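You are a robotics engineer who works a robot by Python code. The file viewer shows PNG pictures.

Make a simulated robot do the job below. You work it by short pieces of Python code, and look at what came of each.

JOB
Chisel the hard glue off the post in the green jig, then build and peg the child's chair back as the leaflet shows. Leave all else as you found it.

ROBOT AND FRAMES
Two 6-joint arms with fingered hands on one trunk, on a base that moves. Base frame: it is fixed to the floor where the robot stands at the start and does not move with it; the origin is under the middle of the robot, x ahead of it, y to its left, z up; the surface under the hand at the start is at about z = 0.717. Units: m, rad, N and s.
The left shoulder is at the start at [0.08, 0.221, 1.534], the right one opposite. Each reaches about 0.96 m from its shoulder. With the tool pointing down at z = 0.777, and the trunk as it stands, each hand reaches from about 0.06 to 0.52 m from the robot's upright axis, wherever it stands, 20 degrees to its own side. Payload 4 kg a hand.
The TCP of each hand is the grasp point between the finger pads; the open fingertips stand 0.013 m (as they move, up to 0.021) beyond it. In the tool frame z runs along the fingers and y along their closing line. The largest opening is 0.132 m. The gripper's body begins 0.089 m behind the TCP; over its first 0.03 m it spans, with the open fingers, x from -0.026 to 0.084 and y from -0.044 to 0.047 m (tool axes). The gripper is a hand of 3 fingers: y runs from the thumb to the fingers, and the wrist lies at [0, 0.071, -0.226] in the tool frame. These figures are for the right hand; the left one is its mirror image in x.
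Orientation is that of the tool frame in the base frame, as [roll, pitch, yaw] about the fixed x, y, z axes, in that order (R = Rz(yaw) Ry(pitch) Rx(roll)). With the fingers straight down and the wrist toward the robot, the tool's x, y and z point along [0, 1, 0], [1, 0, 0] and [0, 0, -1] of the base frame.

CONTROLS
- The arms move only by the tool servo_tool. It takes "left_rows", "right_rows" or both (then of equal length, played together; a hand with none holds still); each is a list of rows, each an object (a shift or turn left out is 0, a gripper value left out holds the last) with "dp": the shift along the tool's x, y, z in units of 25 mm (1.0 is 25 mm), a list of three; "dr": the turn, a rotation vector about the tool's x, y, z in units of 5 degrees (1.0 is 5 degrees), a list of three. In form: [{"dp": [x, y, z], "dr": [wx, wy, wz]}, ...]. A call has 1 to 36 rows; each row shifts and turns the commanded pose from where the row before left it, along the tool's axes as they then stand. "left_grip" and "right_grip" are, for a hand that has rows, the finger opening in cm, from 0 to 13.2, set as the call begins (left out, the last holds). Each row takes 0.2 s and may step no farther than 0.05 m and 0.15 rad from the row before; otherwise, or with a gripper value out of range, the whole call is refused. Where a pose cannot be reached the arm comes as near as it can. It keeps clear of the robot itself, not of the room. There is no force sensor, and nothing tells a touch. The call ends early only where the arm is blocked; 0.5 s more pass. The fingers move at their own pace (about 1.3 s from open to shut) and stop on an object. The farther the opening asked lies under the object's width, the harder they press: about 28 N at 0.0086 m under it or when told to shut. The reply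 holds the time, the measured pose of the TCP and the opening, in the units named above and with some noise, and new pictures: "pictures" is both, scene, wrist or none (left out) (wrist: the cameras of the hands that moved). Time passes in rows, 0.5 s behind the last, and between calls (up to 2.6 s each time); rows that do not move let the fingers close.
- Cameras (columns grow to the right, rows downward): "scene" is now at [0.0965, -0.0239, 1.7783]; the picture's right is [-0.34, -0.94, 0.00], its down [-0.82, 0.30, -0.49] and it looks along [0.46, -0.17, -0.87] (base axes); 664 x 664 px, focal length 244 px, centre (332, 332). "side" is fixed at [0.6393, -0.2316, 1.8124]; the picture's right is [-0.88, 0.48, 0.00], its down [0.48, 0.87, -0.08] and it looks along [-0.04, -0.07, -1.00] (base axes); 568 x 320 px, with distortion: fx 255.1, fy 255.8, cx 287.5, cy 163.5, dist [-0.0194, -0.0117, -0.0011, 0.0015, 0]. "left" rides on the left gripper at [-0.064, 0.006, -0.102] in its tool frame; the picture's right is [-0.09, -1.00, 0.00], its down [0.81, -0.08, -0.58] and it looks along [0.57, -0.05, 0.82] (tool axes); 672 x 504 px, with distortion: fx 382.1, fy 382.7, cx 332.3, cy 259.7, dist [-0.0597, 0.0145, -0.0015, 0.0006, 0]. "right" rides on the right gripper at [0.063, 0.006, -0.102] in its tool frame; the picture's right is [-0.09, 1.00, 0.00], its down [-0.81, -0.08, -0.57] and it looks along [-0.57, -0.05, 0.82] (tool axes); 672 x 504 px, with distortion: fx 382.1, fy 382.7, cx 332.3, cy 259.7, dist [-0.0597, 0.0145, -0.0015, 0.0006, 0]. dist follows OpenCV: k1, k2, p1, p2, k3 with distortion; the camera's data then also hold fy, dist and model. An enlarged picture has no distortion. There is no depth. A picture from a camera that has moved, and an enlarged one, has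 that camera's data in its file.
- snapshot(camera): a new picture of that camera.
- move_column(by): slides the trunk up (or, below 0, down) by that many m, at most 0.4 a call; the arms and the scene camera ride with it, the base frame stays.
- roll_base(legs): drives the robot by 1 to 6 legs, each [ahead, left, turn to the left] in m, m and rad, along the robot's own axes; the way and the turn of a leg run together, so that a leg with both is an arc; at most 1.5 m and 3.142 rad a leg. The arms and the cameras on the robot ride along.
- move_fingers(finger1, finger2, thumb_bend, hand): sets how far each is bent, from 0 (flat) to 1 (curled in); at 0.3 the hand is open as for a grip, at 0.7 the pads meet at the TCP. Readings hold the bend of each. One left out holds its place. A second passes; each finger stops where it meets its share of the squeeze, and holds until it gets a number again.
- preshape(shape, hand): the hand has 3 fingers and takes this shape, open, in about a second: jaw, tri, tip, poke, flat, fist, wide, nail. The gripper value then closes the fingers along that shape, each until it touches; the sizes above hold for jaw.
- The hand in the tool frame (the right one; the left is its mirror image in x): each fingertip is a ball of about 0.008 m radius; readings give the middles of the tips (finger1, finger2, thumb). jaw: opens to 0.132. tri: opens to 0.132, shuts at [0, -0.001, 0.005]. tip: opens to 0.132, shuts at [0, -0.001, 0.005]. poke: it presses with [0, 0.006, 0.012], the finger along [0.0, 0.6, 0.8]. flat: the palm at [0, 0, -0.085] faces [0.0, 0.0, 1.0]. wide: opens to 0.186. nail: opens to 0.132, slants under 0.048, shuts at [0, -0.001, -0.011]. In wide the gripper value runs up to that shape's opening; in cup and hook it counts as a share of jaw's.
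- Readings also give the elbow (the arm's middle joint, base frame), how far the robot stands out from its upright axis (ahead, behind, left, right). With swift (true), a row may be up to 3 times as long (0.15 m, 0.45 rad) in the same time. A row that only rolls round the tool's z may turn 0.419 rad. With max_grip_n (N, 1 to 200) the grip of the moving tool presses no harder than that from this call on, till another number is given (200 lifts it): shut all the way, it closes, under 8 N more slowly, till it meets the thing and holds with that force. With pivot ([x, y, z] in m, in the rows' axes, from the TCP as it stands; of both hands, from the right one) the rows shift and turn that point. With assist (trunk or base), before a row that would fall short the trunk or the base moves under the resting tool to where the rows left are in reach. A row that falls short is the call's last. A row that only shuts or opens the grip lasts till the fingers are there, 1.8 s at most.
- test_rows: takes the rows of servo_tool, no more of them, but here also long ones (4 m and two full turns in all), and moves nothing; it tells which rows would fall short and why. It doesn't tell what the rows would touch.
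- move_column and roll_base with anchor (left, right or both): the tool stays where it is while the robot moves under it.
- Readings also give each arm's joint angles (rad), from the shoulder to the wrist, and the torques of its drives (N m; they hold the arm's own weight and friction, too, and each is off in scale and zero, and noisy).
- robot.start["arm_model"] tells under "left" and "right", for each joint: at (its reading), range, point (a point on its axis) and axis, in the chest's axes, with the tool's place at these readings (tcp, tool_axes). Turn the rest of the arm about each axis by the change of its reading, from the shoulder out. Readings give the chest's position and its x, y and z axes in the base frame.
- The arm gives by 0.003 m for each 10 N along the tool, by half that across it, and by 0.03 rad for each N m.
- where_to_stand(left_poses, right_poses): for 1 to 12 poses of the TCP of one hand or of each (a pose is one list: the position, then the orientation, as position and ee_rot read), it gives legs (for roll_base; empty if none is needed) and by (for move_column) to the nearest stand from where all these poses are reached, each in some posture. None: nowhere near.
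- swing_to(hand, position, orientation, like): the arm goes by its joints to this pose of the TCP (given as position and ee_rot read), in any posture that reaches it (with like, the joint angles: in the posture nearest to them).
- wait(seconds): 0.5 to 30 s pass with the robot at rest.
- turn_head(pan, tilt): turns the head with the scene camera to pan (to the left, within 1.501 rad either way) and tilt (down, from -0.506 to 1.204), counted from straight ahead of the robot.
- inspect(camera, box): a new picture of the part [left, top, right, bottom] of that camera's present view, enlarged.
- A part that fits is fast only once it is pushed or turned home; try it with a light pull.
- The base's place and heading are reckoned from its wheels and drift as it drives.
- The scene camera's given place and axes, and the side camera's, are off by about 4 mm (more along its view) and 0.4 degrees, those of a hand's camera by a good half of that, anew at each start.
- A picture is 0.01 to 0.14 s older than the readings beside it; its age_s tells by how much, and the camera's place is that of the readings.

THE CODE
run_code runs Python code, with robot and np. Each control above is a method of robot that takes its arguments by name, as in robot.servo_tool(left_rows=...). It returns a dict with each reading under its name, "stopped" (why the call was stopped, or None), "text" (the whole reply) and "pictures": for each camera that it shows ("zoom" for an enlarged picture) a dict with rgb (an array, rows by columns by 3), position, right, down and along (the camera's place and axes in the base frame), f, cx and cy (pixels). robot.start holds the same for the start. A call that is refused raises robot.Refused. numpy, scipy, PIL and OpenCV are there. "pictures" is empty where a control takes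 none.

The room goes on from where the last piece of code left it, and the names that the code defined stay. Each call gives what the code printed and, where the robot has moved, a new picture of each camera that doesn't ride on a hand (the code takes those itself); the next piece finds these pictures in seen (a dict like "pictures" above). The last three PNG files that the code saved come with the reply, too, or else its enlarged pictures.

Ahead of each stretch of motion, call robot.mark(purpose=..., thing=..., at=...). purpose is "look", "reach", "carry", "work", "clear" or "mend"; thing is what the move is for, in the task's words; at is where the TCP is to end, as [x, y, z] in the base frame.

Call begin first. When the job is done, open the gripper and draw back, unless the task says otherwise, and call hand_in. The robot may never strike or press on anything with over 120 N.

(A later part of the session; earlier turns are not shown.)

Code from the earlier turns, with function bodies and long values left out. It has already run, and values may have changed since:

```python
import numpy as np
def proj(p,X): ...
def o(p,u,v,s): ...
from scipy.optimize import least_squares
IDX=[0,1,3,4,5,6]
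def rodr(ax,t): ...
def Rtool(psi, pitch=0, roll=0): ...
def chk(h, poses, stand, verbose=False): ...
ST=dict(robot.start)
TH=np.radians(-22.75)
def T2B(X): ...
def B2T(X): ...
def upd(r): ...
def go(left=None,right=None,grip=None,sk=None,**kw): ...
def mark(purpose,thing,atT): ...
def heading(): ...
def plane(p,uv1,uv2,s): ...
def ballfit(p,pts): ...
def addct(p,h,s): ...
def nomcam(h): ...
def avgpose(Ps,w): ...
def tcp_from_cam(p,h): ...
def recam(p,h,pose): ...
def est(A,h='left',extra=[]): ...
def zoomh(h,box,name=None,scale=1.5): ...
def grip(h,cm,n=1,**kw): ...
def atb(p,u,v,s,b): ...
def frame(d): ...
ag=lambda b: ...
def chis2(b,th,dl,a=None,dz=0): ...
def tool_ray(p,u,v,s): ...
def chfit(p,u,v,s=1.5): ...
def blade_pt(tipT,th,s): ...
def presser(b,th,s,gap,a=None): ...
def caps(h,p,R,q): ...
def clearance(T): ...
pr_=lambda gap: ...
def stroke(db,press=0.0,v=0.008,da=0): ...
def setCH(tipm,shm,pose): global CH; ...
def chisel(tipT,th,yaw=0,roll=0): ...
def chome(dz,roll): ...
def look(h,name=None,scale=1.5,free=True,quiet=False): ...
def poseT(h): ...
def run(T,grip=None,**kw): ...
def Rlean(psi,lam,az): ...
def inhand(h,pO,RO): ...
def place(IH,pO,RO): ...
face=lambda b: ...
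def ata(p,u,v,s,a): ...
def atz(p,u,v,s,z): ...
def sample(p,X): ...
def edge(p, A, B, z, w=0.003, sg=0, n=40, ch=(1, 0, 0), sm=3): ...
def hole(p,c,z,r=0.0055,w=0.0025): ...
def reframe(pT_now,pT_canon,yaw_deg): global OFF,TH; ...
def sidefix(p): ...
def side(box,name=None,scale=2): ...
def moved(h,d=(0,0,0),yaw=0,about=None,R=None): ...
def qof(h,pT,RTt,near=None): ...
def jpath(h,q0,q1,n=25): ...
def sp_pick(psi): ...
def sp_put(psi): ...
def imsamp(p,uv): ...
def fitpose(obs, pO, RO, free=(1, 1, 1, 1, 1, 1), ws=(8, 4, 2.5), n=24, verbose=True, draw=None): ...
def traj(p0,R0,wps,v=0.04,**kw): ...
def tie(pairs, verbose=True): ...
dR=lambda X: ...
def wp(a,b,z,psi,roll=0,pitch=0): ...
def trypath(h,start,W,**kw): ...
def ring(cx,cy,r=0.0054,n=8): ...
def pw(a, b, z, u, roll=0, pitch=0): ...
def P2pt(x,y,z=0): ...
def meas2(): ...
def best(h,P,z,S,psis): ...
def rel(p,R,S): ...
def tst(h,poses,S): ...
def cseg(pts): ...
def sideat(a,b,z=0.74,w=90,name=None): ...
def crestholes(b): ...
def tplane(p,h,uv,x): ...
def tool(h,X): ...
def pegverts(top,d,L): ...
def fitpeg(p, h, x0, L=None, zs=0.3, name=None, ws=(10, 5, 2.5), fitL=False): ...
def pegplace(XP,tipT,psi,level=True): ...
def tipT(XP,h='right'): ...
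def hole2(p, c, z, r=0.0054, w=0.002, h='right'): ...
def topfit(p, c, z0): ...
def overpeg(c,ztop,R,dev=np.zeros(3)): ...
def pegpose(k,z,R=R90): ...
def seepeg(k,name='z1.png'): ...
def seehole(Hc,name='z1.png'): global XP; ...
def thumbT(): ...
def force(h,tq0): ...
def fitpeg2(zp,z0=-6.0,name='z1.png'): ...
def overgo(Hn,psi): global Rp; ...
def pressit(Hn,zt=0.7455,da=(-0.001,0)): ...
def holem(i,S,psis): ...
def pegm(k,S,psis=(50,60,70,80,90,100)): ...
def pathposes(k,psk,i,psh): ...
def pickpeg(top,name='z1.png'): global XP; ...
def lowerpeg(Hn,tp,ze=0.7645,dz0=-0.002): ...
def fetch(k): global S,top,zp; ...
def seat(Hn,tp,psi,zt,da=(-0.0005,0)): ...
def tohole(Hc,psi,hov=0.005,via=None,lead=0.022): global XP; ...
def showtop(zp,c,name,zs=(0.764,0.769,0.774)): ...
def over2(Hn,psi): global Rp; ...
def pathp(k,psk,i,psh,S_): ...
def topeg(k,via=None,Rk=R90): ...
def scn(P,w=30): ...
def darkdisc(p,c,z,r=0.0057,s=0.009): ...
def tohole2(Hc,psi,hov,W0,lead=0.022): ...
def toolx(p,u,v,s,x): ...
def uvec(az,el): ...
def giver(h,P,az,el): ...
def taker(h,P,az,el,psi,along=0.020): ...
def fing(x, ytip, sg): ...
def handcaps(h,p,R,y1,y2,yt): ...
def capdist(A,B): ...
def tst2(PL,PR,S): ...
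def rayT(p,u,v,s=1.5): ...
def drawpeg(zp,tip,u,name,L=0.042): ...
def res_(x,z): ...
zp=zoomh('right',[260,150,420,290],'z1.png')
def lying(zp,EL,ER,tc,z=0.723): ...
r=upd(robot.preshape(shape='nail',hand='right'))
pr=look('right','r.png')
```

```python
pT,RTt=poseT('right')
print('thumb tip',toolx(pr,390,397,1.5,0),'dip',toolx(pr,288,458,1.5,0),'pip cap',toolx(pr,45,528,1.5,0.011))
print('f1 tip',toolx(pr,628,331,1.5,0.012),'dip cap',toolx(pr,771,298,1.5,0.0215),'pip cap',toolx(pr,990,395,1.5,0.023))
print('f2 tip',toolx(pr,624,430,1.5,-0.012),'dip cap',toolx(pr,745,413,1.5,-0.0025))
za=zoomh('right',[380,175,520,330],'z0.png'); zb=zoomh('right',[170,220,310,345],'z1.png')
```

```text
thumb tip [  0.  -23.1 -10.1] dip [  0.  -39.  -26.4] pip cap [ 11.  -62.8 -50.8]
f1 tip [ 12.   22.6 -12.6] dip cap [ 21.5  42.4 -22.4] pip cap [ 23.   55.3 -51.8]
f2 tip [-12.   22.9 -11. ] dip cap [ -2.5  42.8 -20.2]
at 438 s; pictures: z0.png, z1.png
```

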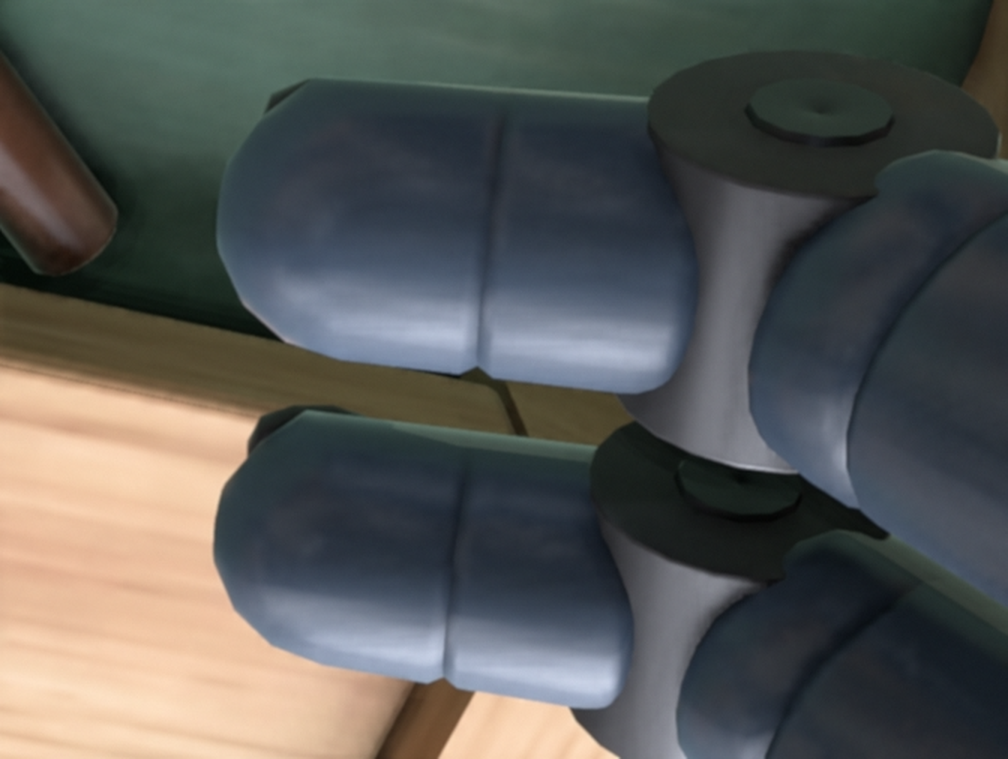

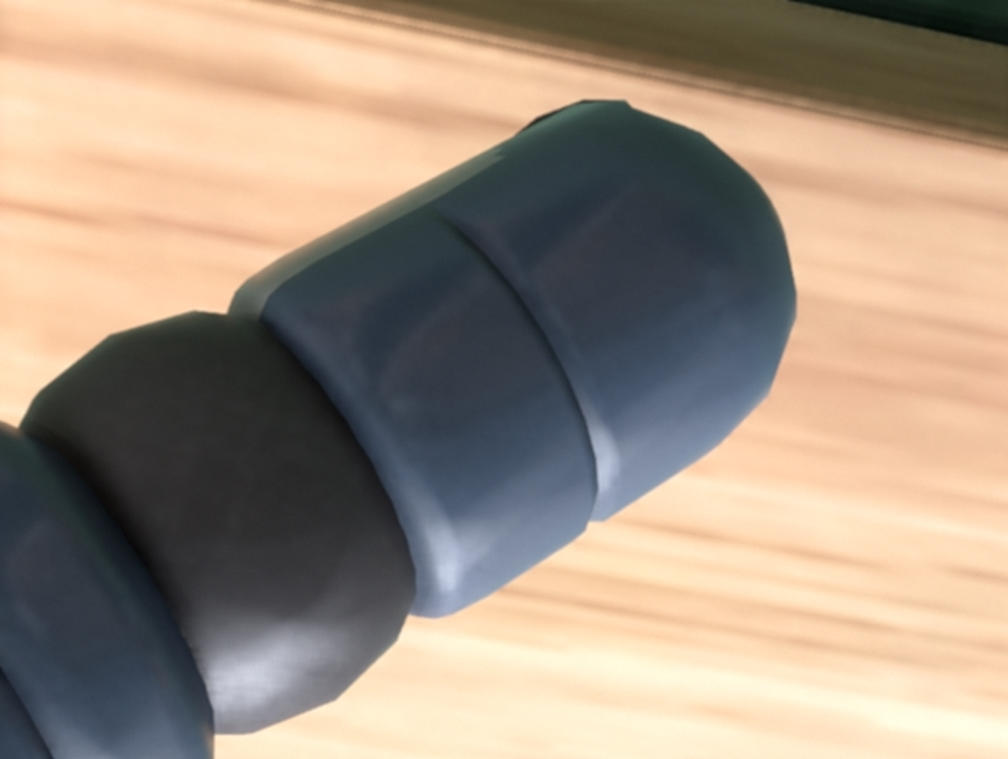

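```python
za=zoomh('right',[310,405,410,505],'z0.png'); zp=zoomh('right',[280,135,420,245],'z1.png')
```

```text
Traceback (most recent call last):
  File "code252", line 1, in <module>
    za=zoomh('right',[310,405,410,505],'z0.png'); zp=zoomh('right',[280,135,420,245],'z1.png')
  File "code32", line 12, in zoomh
    p=robot.inspect(camera=h,box=[int(x) for x in box])['pictures']['zoom']
      ~~~~~~~~~~~~~^^^^^^^^^^^^^^^^^^^^^^^^^^^^^^^^^^^^
Refused: 505 is not a number from 0 to 504
at 438 s; pictures: none, as the robot has not moved
```

```python
za=zoomh('right',[300,405,420,500],'z0.png'); zp=zoomh('right',[280,135,420,245],'z1.png')
```

```text
at 438 s; pictures: z0.png, z1.png
```

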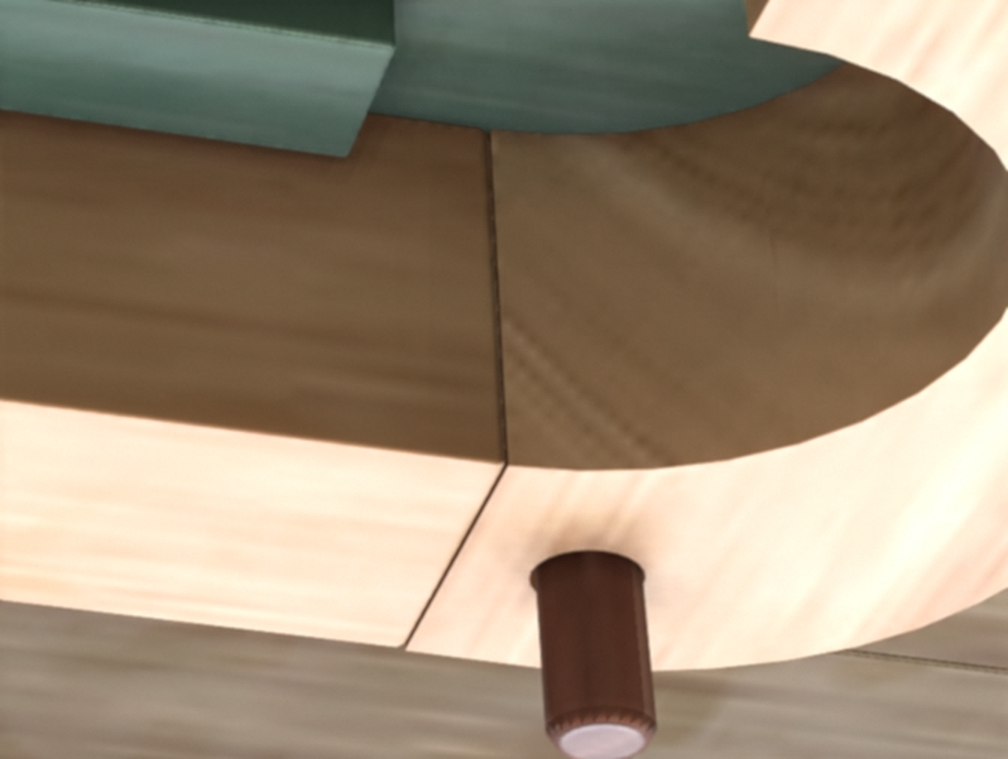

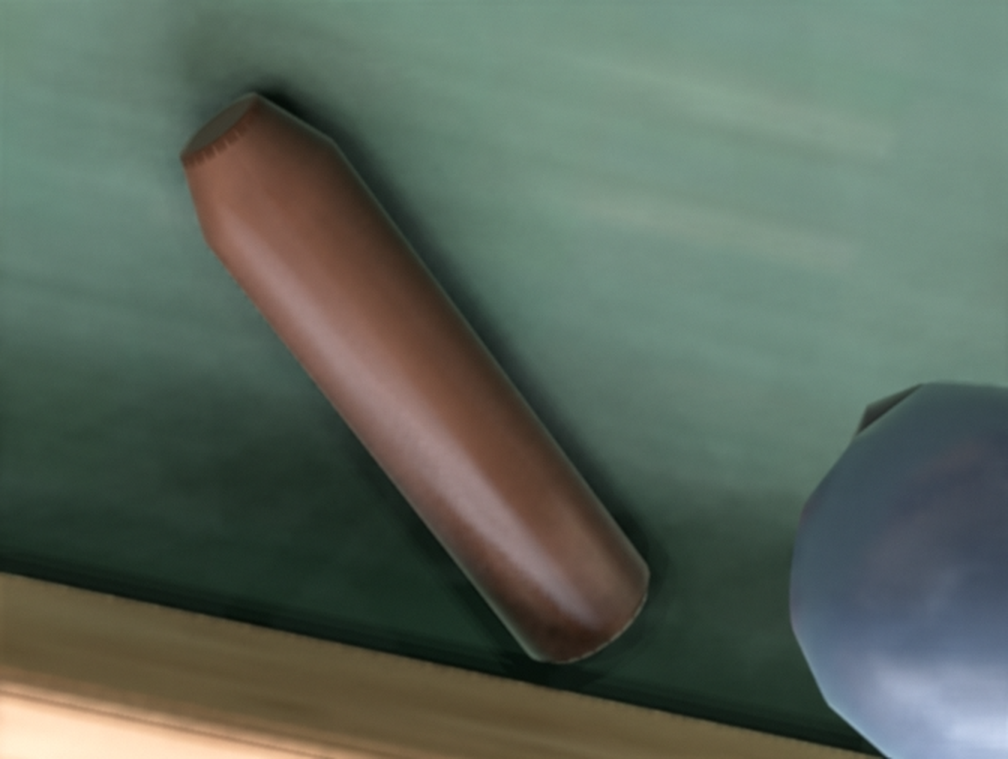

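```python
for zt in (0.746,0.748):
    top_=atz(za,506,464,1.5,zt); bot=ata(za,490,132,1.5,top_[0]); far=atz(za,404,650,1.5,zt); hb=atz(za,588,578,1.5,zt); pt_=ata(za,601,742,1.5,hb[0])
    print(zt,'seam top',top_,'bottom',bot,'thick',zt-bot[2],'width',far[0]-top_[0],'hole',hb,'peg proud',pt_[2]-zt)
TIP1,AZ1=lying(zp,[(206,240),(370,450),(527,652)],[(335,140),(490,350),(648,570)],(221,128))
print('head',atz(zp,600,625,1.5,0.723),'splat lower',atz(zp,560,689,1.5,0.7255))
```

```text
0.746 seam top [0.6445 0.3586 0.746 ] bottom [0.6445 0.3589 0.7139] thick 0.03213191915990987 width 0.036727492989221955 hole [0.6632 0.3717 0.746 ] peg proud 0.013993687721753134
0.748 seam top [0.6406 0.3574 0.748 ] bottom [0.6406 0.3577 0.7164] thick 0.03164013991378356 width 0.03616537845368917 hole [0.659  0.3703 0.748 ] peg proud 0.013779514233886347
[ 0.446   0.2837 48.003 ] [-0.02 -0.03 -0.01  0.04  0.09 -0.08  0.07 -0.06]
head [0.4741 0.315  0.723 ] splat lower [0.4782 0.3132 0.7255]
at 438 s; pictures: none, as the robot has not moved
```

```python
R100=Rtool(100); e1=uvec(AZ1,0); n1=uvec(AZ1-90,0)
thb=TIP1+e1*0.0095+n1*0.0152; p0=thb-R100@np.array([-0.0003,-0.0237,0]); p0[2]=0.7215; print(thb,p0,'f2',p0+R100@[-0.012,0.0235,-0.011])
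print(chk('right',[(p0-[0,0,0.007],R100)],(*B2T(ST['chest position'])[:2],np.degrees(heading()-TH),ST['chest position'][2]),True)[0])
mark('mend','peg',p0-[0,0,0.005])
go(right=[(np.array([p0[0],p0[1],0.752]),R100),(p0,R100)],v=0.009,blend=0.006)
pr=look('right','r.png'); zp=zoomh('right',[230,170,470,350],'z1.png'); tq0=np.array(ST['right_joint torques'])[IDX]
```

```text
[0.4637 0.2805 0.723 ] [0.4592 0.3038 0.7215] f2 [0.467  0.3291 0.7325]
[-0.95  0.44  0.59 -0.48 -1.56 -0.67] 0.14
0.14032028326250517
  right at [0.4587 0.3036 0.7204] [100.26   0.26   0.12] dev mm [-0.6 -0.3 -1.1] deg [-0.16  0.23  0.26] tq [ 1.06 14.88  6.53 -0.29 -0.21  0.04] w 0.0303
at 440 s; pictures: scene, side, r.png, z1.png
```

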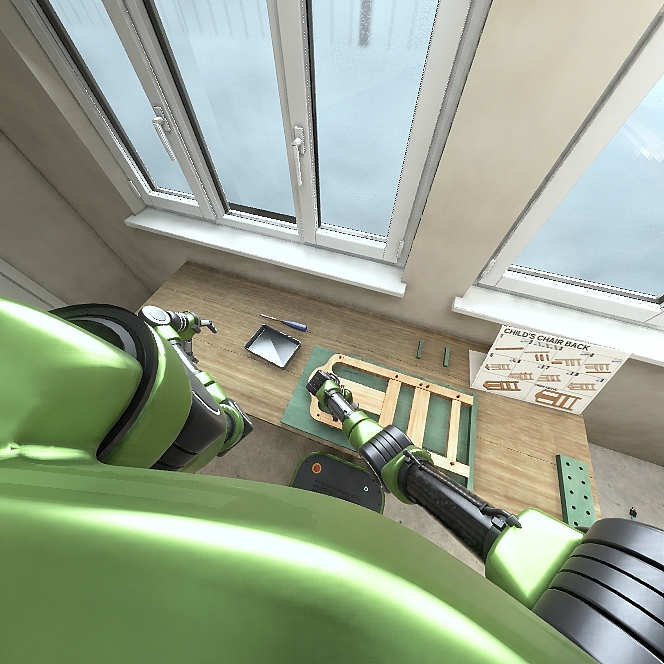

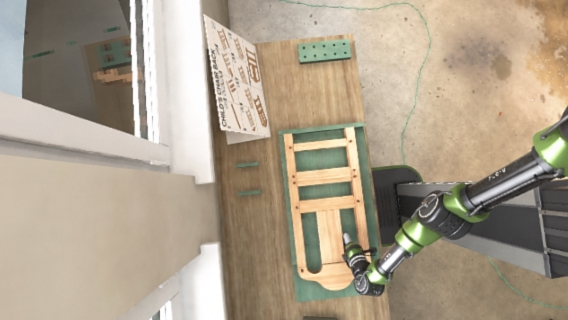

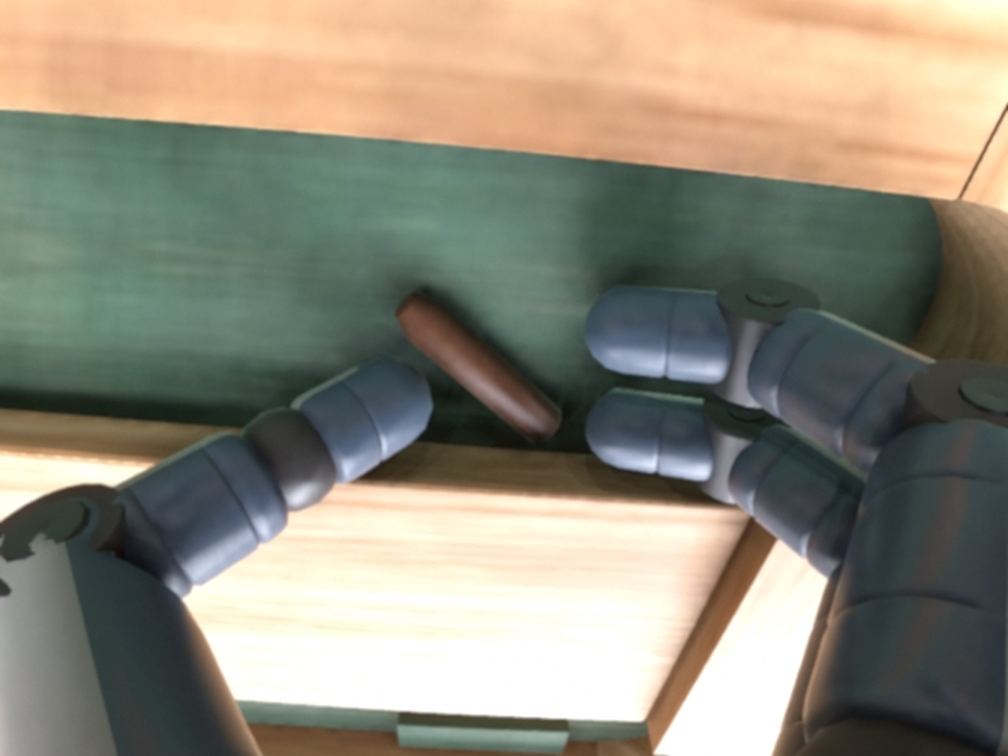

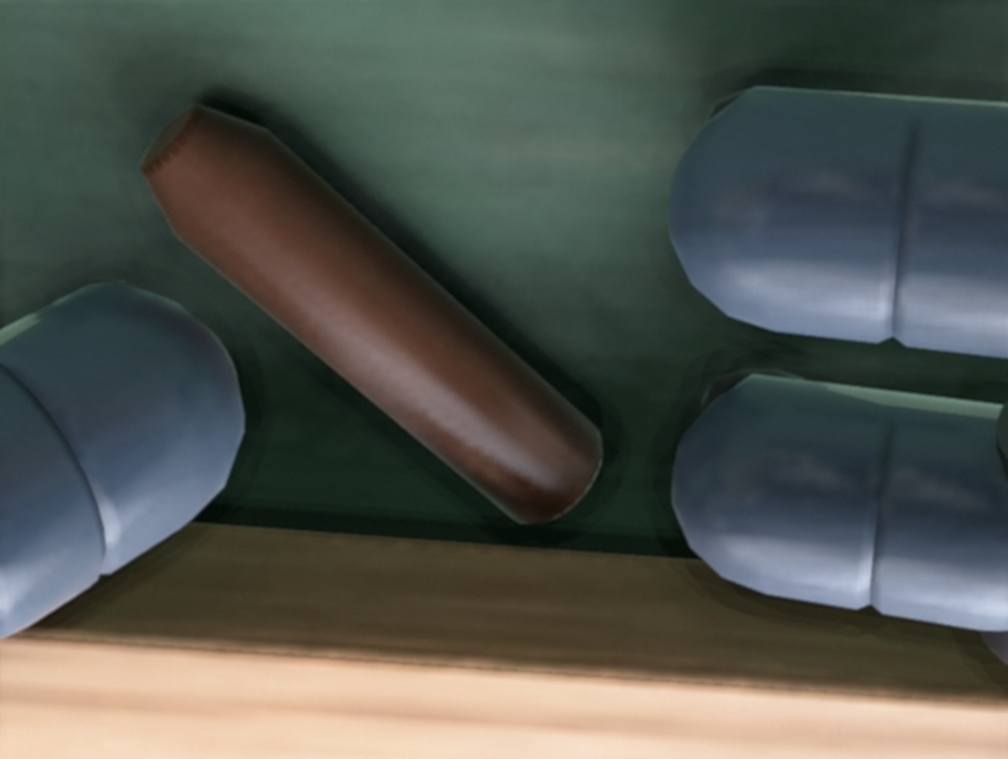

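```python
go(right=[moved('right',(-0.002,0.001,-0.0022)),moved('right',(-0.012,0.009,-0.0022))],v=0.003,blend=0.001)
pr=look('right','r.png',free=False); zp=zoomh('right',[230,170,470,350],'z1.png'); print(force('right',tq0),ST['right_fingertips'])
```

```text
right at [0.446  0.3127 0.7188] [100.25   0.2   -0.01] dev mm [-1.  -0.   0.1] deg [0.08 0.05 0.09] tq [ 0.15 15.44  5.97 -0.18 -0.39  0.05] w 0.0305
[-0.91  0.56 -0.56  0.11 -0.18  0.01] [[0.0114, 0.0224, -0.0116], [-0.0115, 0.0233, -0.0098], [-0.0001, -0.0244, -0.012]]
at 442 s; pictures: scene, side, r.png, z1.png
```

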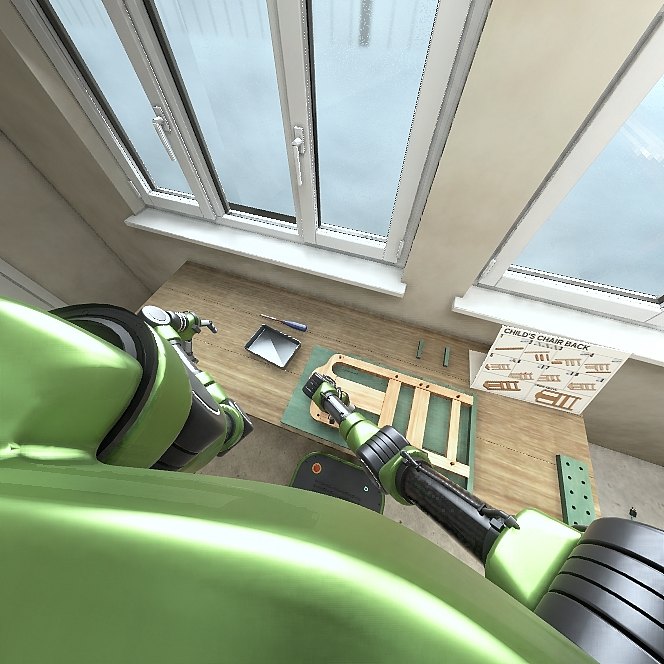

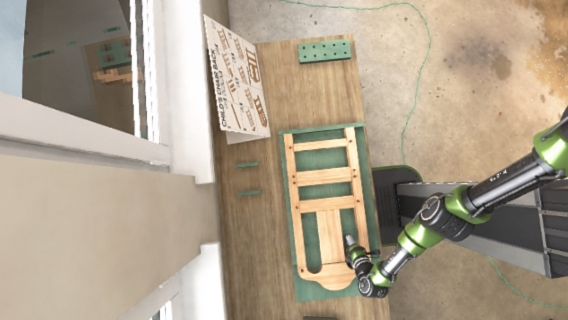

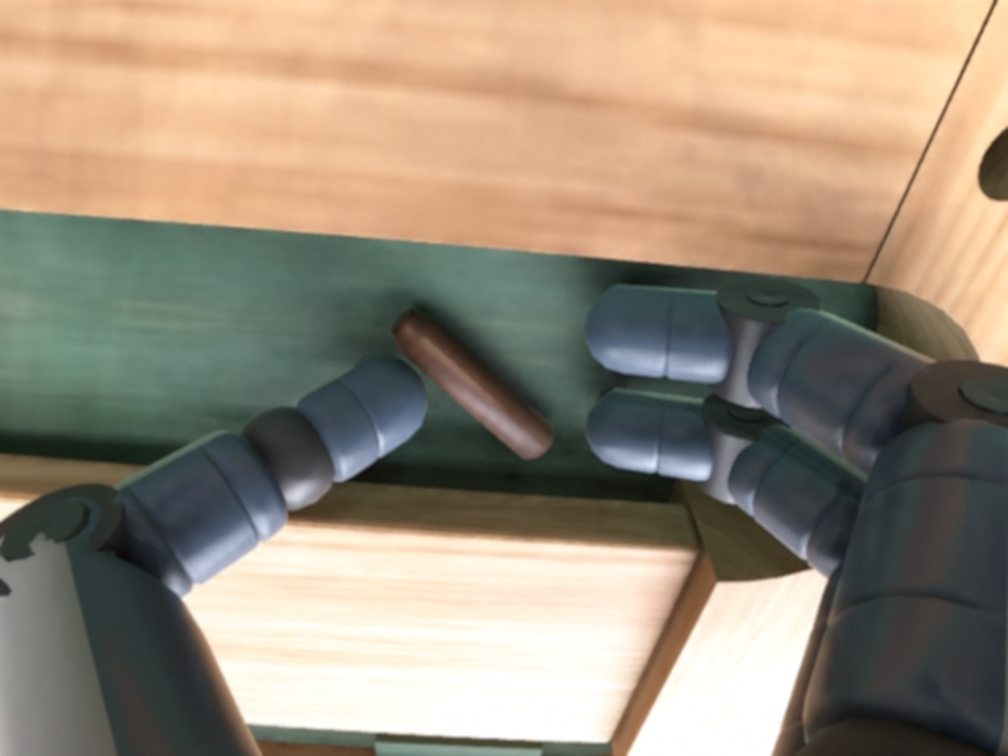

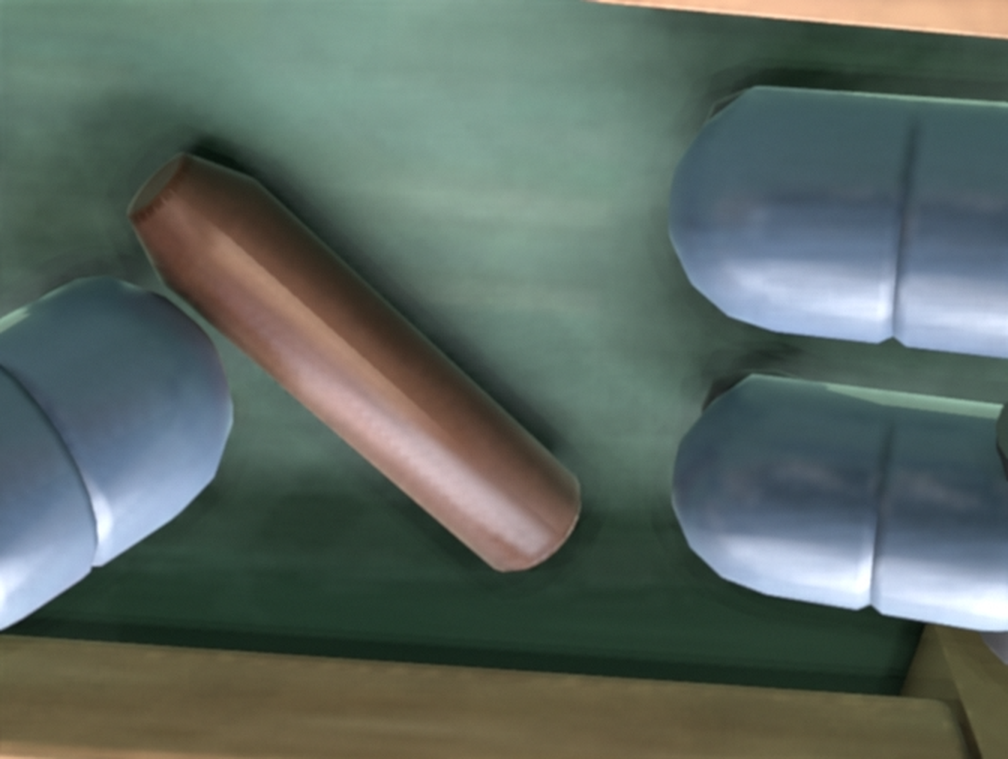

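```python
TIP2,AZ2=lying(zp,[(163,282),(330,428),(490,562)],[(258,180),(420,331),(578,480)],(159,186),z=0.7225)
for s_ in (0,0.021,0.042): print(s_,TIP2+uvec(AZ2,0)*s_,np.round(tool('right',TIP2+uvec(AZ2,0)*s_)*1e3,1))
```

```text
[ 0.4364  0.2915 46.7192] [-0.03  0.09 -0.13  0.03  0.02 -0.1   0.02 -0.02]
0 [0.4364 0.2915 0.7225] [ 13.2 -19.2  -3.7]
0.021 [0.4508 0.3068 0.7225] [-3.7 -6.7 -3.7]
0.042 [0.4652 0.322  0.7225] [-20.6   5.8  -3.8]
at 442 s; pictures: none, as the robot has not moved
```

```python
go(right=[moved('right',(-0.0015,-0.002,-0.002))],v=0.002)
pr=look('right',free=False); zp=zoomh('right',[230,170,470,350],'z0.png'); print(force('right',tq0),ST['right_fingertips'])
```

```text
right at [0.4464 0.3096 0.7174] [100.24   0.16  -0.02] dev mm [ 1.  -1.1  0.8] deg [0.09 0.02 0.07] tq [ 0.4  14.73  6.41 -0.27 -0.38 -0.03] w 0.0305
[-0.66 -0.15 -0.12  0.02 -0.17 -0.07] [[0.0114, 0.0224, -0.0116], [-0.0115, 0.0233, -0.0098], [-0.0001, -0.0244, -0.012]]
at 443 s; pictures: scene, side, z0.png
```

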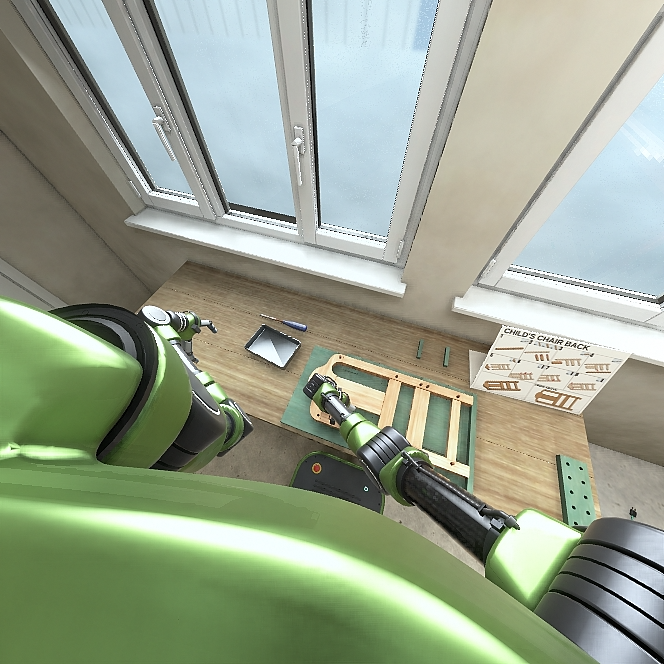

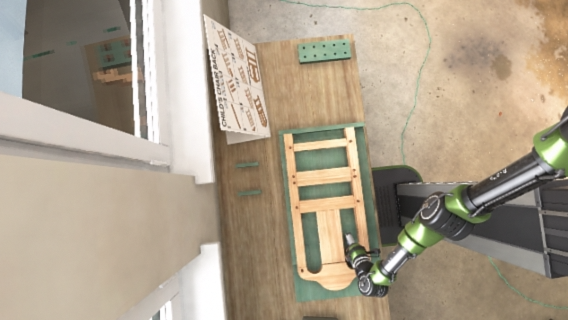

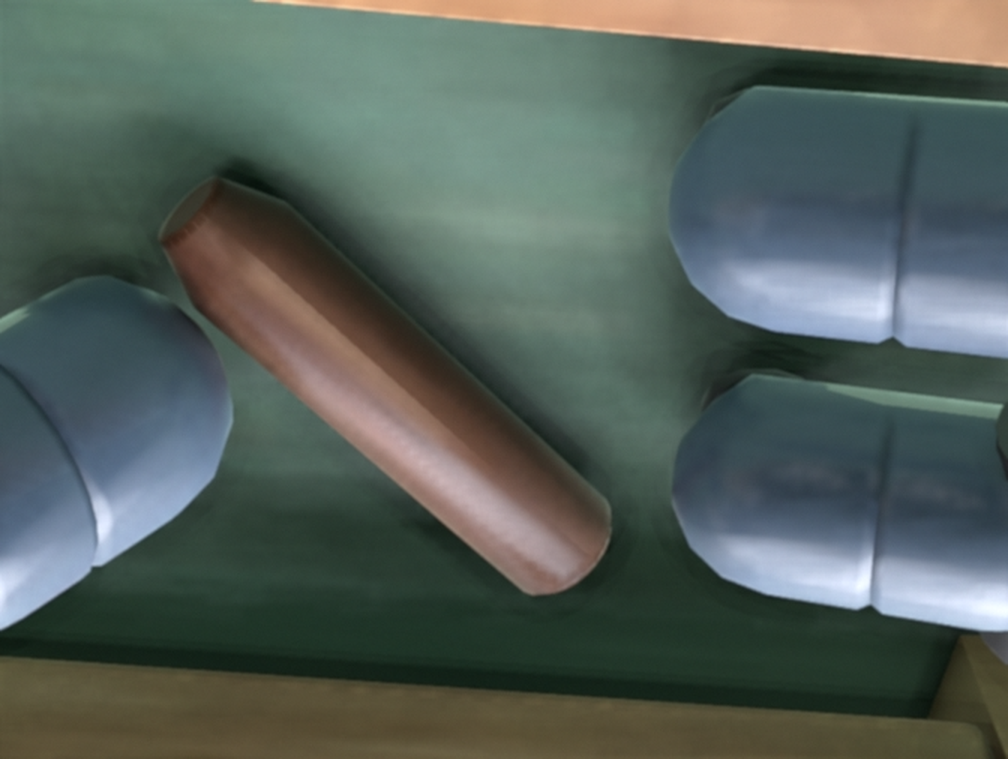

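```python
go(right=[moved('right',(0,0,-0.0025))],v=0.002)
pr=look('right',free=False); zp=zoomh('right',[230,170,470,350],'z0.png'); print(force('right',tq0),ST['right_fingertips'])
```

```text
right at [0.4448 0.3101 0.7154] [100.19   0.16   0.1 ] dev mm [-0.6 -0.5  1.2] deg [-0.02 -0.01  0.03] tq [ 0.06 14.67  5.56  0.02  0.19  0.08] w 0.0307
[-1.   -0.21 -0.97  0.31  0.4   0.04] [[0.0114, 0.0224, -0.0116], [-0.0115, 0.0233, -0.0098], [-0.0001, -0.0244, -0.012]]
at 444 s; pictures: scene, side, z0.png
```

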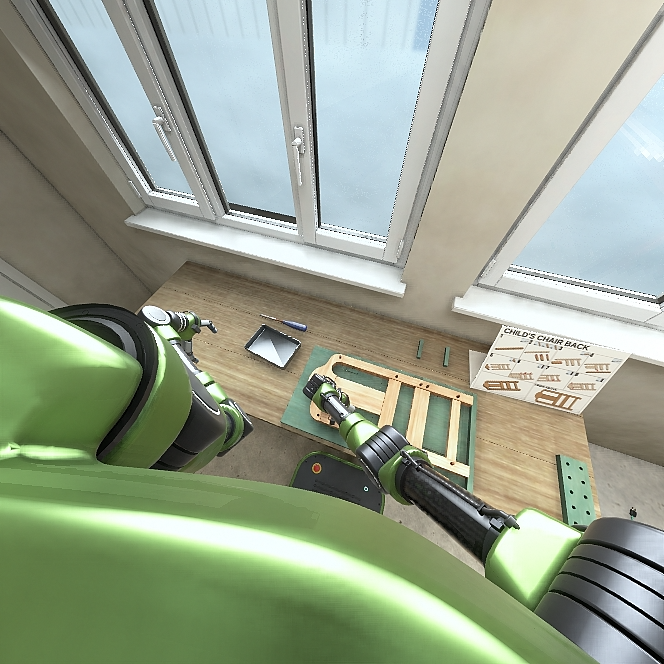

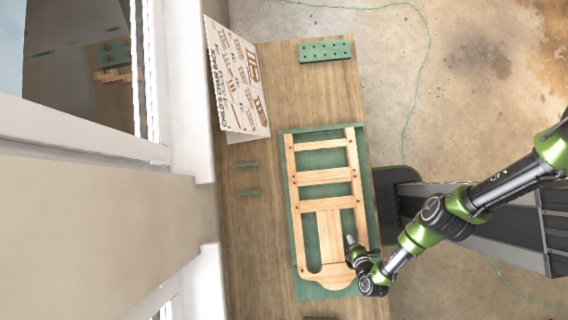

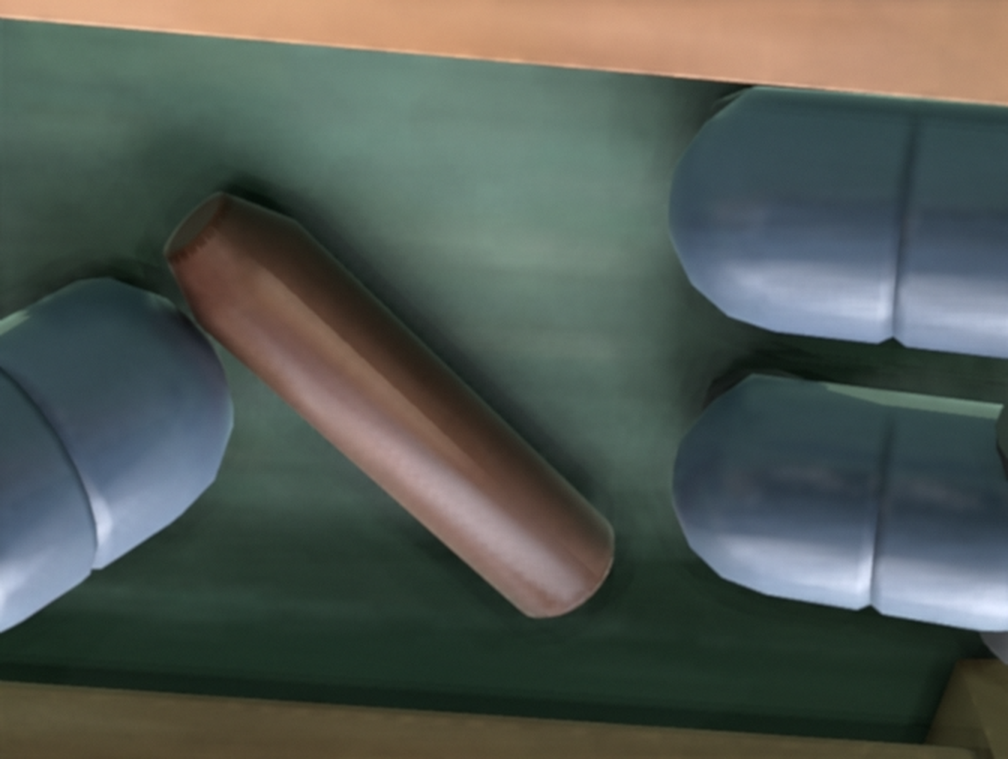

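```python
r=grip('right',0.0,max_grip_n=5); print(r['stopped'],ST['right_width'],ST['right_fingertips'],ST['right_bend'])
pr=look('right','r.png',free=False); zp=zoomh('right',[230,170,470,350],'z0.png'); print(force('right',tq0))
```

```text
None 0.0034 [[0.0112, 0.0096, -0.01], [-0.0123, 0.0091, -0.0095], [-0.0002, -0.0123, -0.0119]] [0.74, 0.73, 0.56]
  right at [0.4448 0.3107 0.7155] [100.19   0.17   0.01] dev mm [-0.6  0.   1.4] deg [0.06 0.02 0.03] tq [ 0.26 13.25  5.5  -0.13 -0.01  0.02] w 0.0034
[-0.8  -1.63 -1.03  0.16  0.2  -0.02]
at 446 s; pictures: scene, side, r.png, z0.png
```

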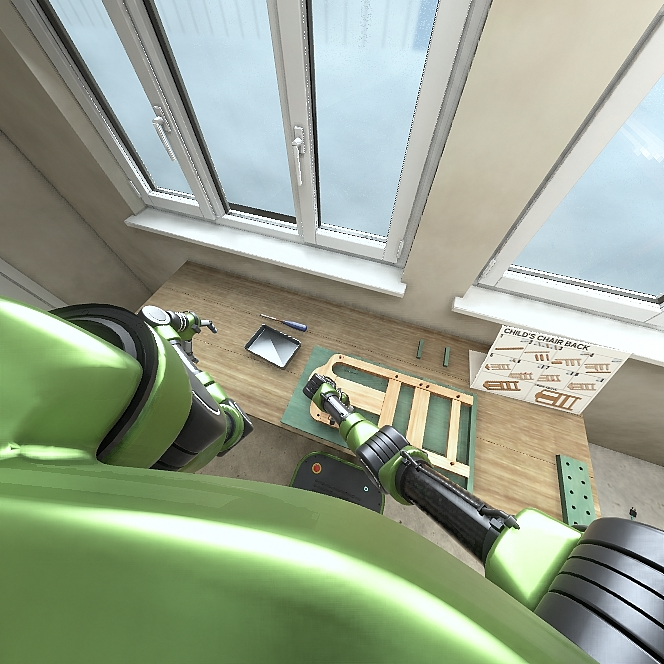

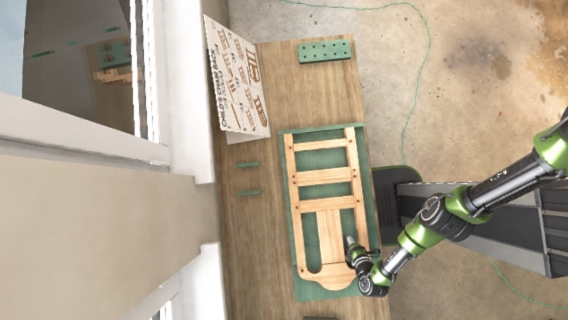

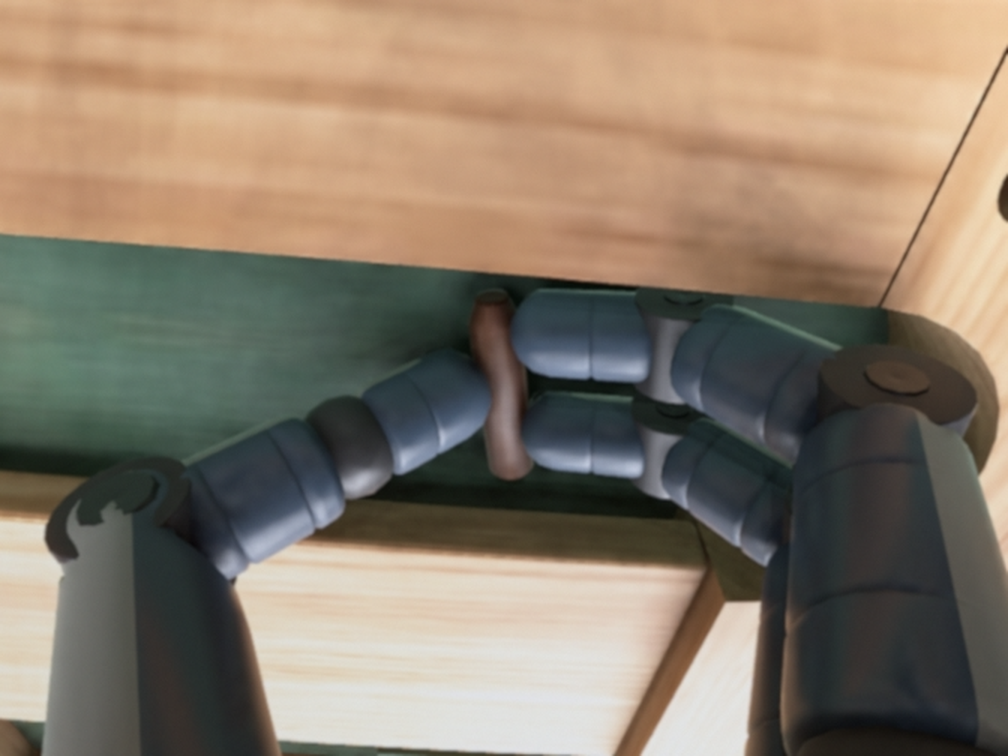

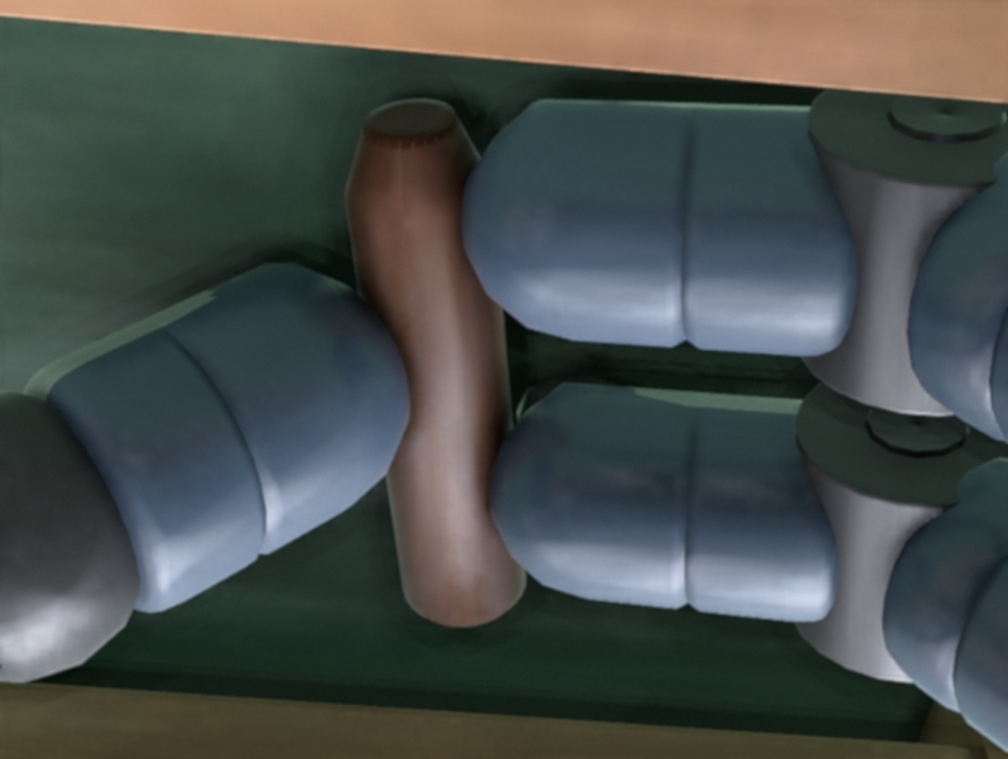

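```python
go(right=[moved('right',(0,0,0.0095))],v=0.005)
pr=look('right','r.png'); zp=zoomh('right',[230,170,470,350],'z0.png'); print(ST['right_width'],ST['right_fingertips'])
```

```text
right at [0.4467 0.3104 0.7238] [100.18   0.17  -0.03] dev mm [ 1.3 -0.3  0.1] deg [0.1  0.02 0.02] tq [ 0.75 14.04  6.26 -0.24 -0.15  0.02] w 0.0003
0.0003 [[0.0124, 0.0051, -0.0103], [-0.0121, 0.0048, -0.0103], [0.0001, -0.0072, -0.0123]]
at 447 s; pictures: scene, side, r.png, z0.png
```

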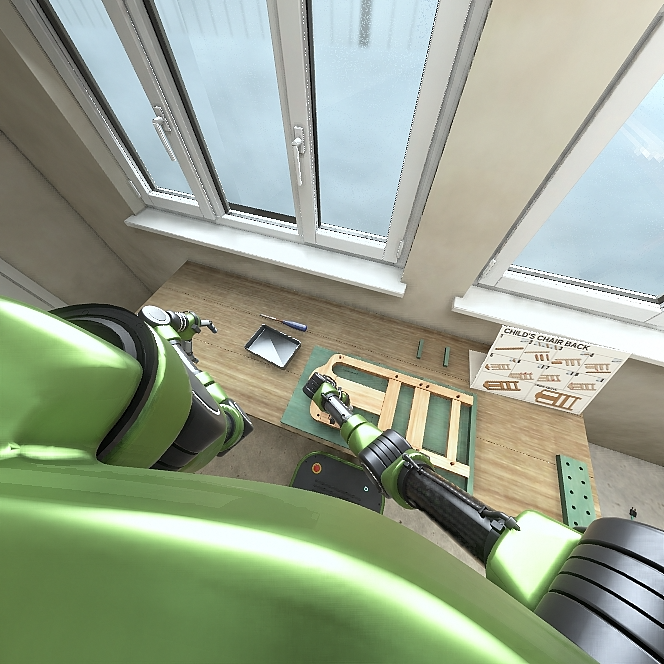

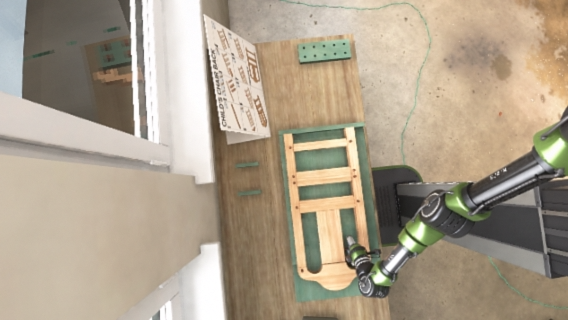

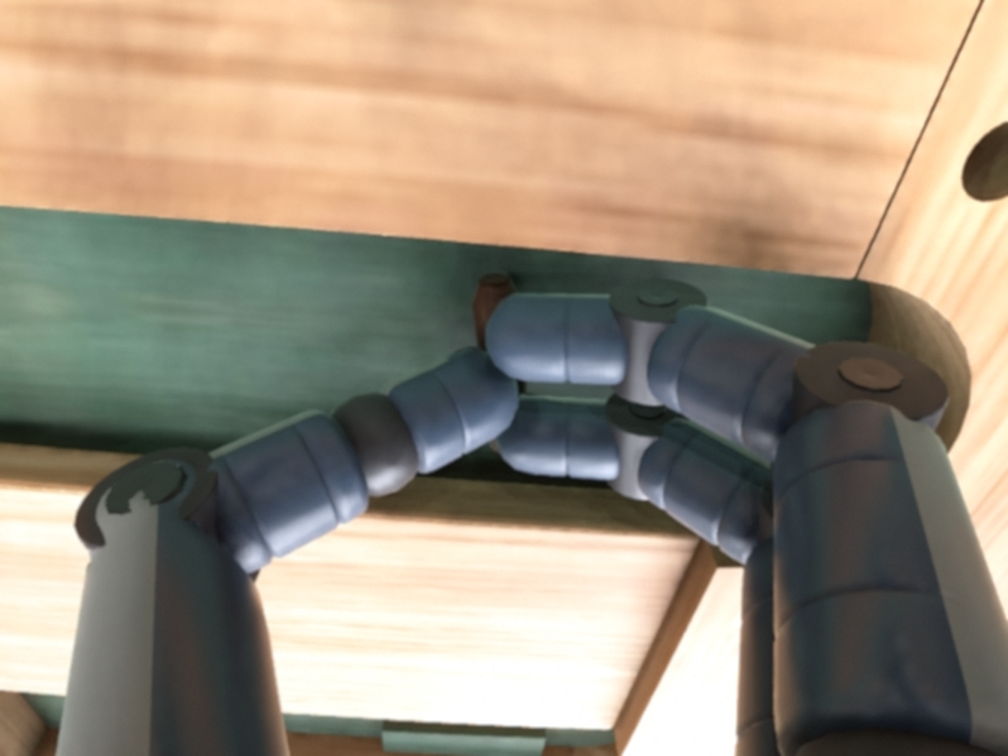

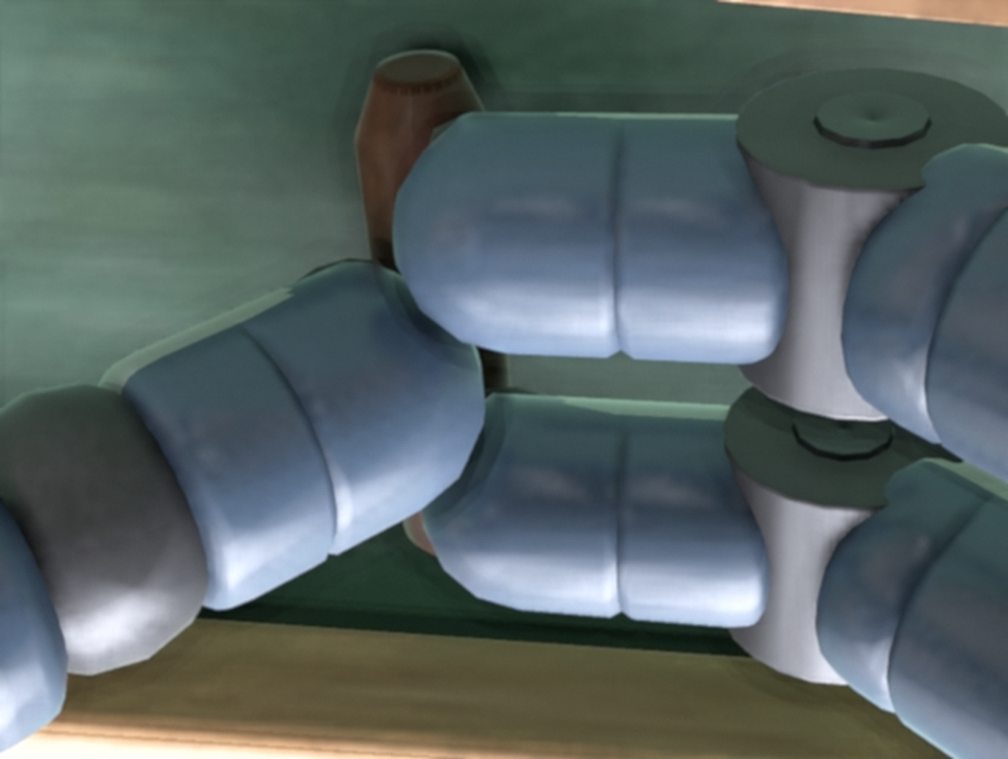

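```python
S=(*B2T(ST['chest position'])[:2],np.degrees(heading()-TH),ST['chest position'][2]); print(np.round(S,3))
HE=np.array([-0.203,-0.979,0]); PE=np.array([0.006,0,0.009])      # head direction and the peg's middle in the left tool frame
def giverE(C,az,el):
    R=Rtool(az-191.7); u0=R@HE; ax=np.cross(u0,[0,0,1]); R=rodr(ax/np.linalg.norm(ax),np.radians(el))@R
    return np.array(C)-R@PE,R
def takerE(C,az,el,psi,along=0.009): return taker('right',C,az,el,psi,along)
for ps_ in (100,85,70,55,45):
    R=Rtool(ps_); p=np.array([0.446,0.30,0.7275])-R@[-0.006,0,0.005]; m=chk('left',[(p,R),(p+[0,0,0.05],R)],S); print(ps_,round(float(m[0]),2),np.round(m[1][0],2))
HO=np.array([0.47,0.29,0.80])
for az,el in ((288,45),(288,35),(275,40),(300,40)):
    g=giverE(HO,az,el); mg=chk('left',[g],S); print(az,el,'giver',round(float(mg[0]),2),np.round(mg[1][0],2))
    for ps_ in (135,150,165,180):
        t=takerE(HO,az,el,ps_); m=chk('right',[t],S); u=uvec(az,el); G=handcaps('left',*g,0.035,0.028,0.028)
        cl=[min(capdist(G,handcaps('right',t[0]+u*s_,t[1],y1,0.06,y1)) for s_ in ss) for y1,ss in ((0.024,(0,0.01,0.02,0.03,0.04)),(0.0095,(0,)))]
        print('     ',ps_,round(float(m[0]),2),np.round(m[1][0],1),cl)
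```

```text
[ 0.093  0.214 -0.251  1.469]
100 0.83 [-0.25 -0.24  1.5   0.73 -1.07  1.7 ]
85 0.64 [-0.23 -0.19  1.47  0.73 -1.25  1.48]
70 0.47 [-0.22 -0.14  1.42  0.7  -1.43  1.29]
55 0.31 [-0.23 -0.1   1.37  0.64 -1.58  1.1 ]
45 0.21 [-0.24 -0.07  1.34  0.59 -1.67  0.97]
288 45 giver 0.42 [ 0.26 -0.2   1.34  1.45 -1.59  0.99]
      135 0.87 [-0.5 -0.   1.5  0.1 -1.1 -1.8] [(-0.0131, 8, 4), (-0.013, 8, 4)]
      150 0.76 [-0.5 -0.1  1.5  0.2 -1.  -2. ] [(0.0015, 8, 5), (0.0015, 8, 5)]
      165 0.6 [-0.5 -0.1  1.5  0.3 -0.8 -2.3] [(0.0059, 6, 0), (0.0031, 6, 0)]
      180 0.27 [-0.4 -0.1  1.5  0.5 -0.7 -2.7] [(0.0078, 6, 0), (0.0036, 6, 6)]
288 35 giver 0.54 [ 0.16 -0.24  1.49  1.32 -1.47  1.15]
      135 0.87 [-0.4 -0.   1.4  0.3 -1.1 -1.9] [(-0.0131, 8, 4), (-0.013, 8, 4)]
      150 0.7 [-0.4 -0.1  1.4  0.4 -0.9 -2.2] [(0.0015, 8, 5), (0.0015, 8, 5)]
      165 0.45 [-0.4 -0.1  1.4  0.6 -0.8 -2.5] [(0.0059, 6, 0), (0.0031, 6, 0)]
      180 0.01 [-0.3 -0.1  1.4  0.9 -0.7 -3. ] [(0.0078, 6, 0), (0.0036, 6, 6)]
275 40 giver 0.28 [ 0.2  -0.1   1.31  1.31 -1.72  1.03]
      135 0.7 [-0.5 -0.2  1.6  0.1 -0.9 -1.7] [(-0.0001, 8, 5), (-0.0001, 8, 5)]
      150 0.5 [-0.5 -0.2  1.6  0.2 -0.7 -2. ] [(0.0055, 6, 0), (0.003, 6, 0)]
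      165 0.33 [-0.5 -0.2  1.5  0.4 -0.5 -2.4] [(0.0076, 6, 0), (0.0037, 6, 6)]
      180 0.05 [-0.4 -0.2  1.5  0.8 -0.4 -3. ] [(0.0073, 6, 6), (0.0029, 6, 6)]
300 40 giver 0.69 [ 0.19 -0.32  1.5   1.47 -1.31  1.08]
      135 0.74 [-0.4  0.1  1.3  0.2 -1.3 -1.9] [(-0.0165, 8, 4), (-0.0164, 8, 4)]
      150 0.87 [-0.4  0.   1.4  0.3 -1.1 -2.1] [(-0.0098, 8, 4), (-0.0097, 8, 4)]
      165 0.58 [-0.4 -0.   1.4  0.4 -1.  -2.4] [(0.0031, 7, 0), (0.0024, 6, 0)]
      180 0.22 [-0.4 -0.   1.4  0.6 -0.9 -2.8] [(0.0064, 6, 0), (0.0033, 6, 0)]
at 447 s; pictures: none, as the robot has not moved
```

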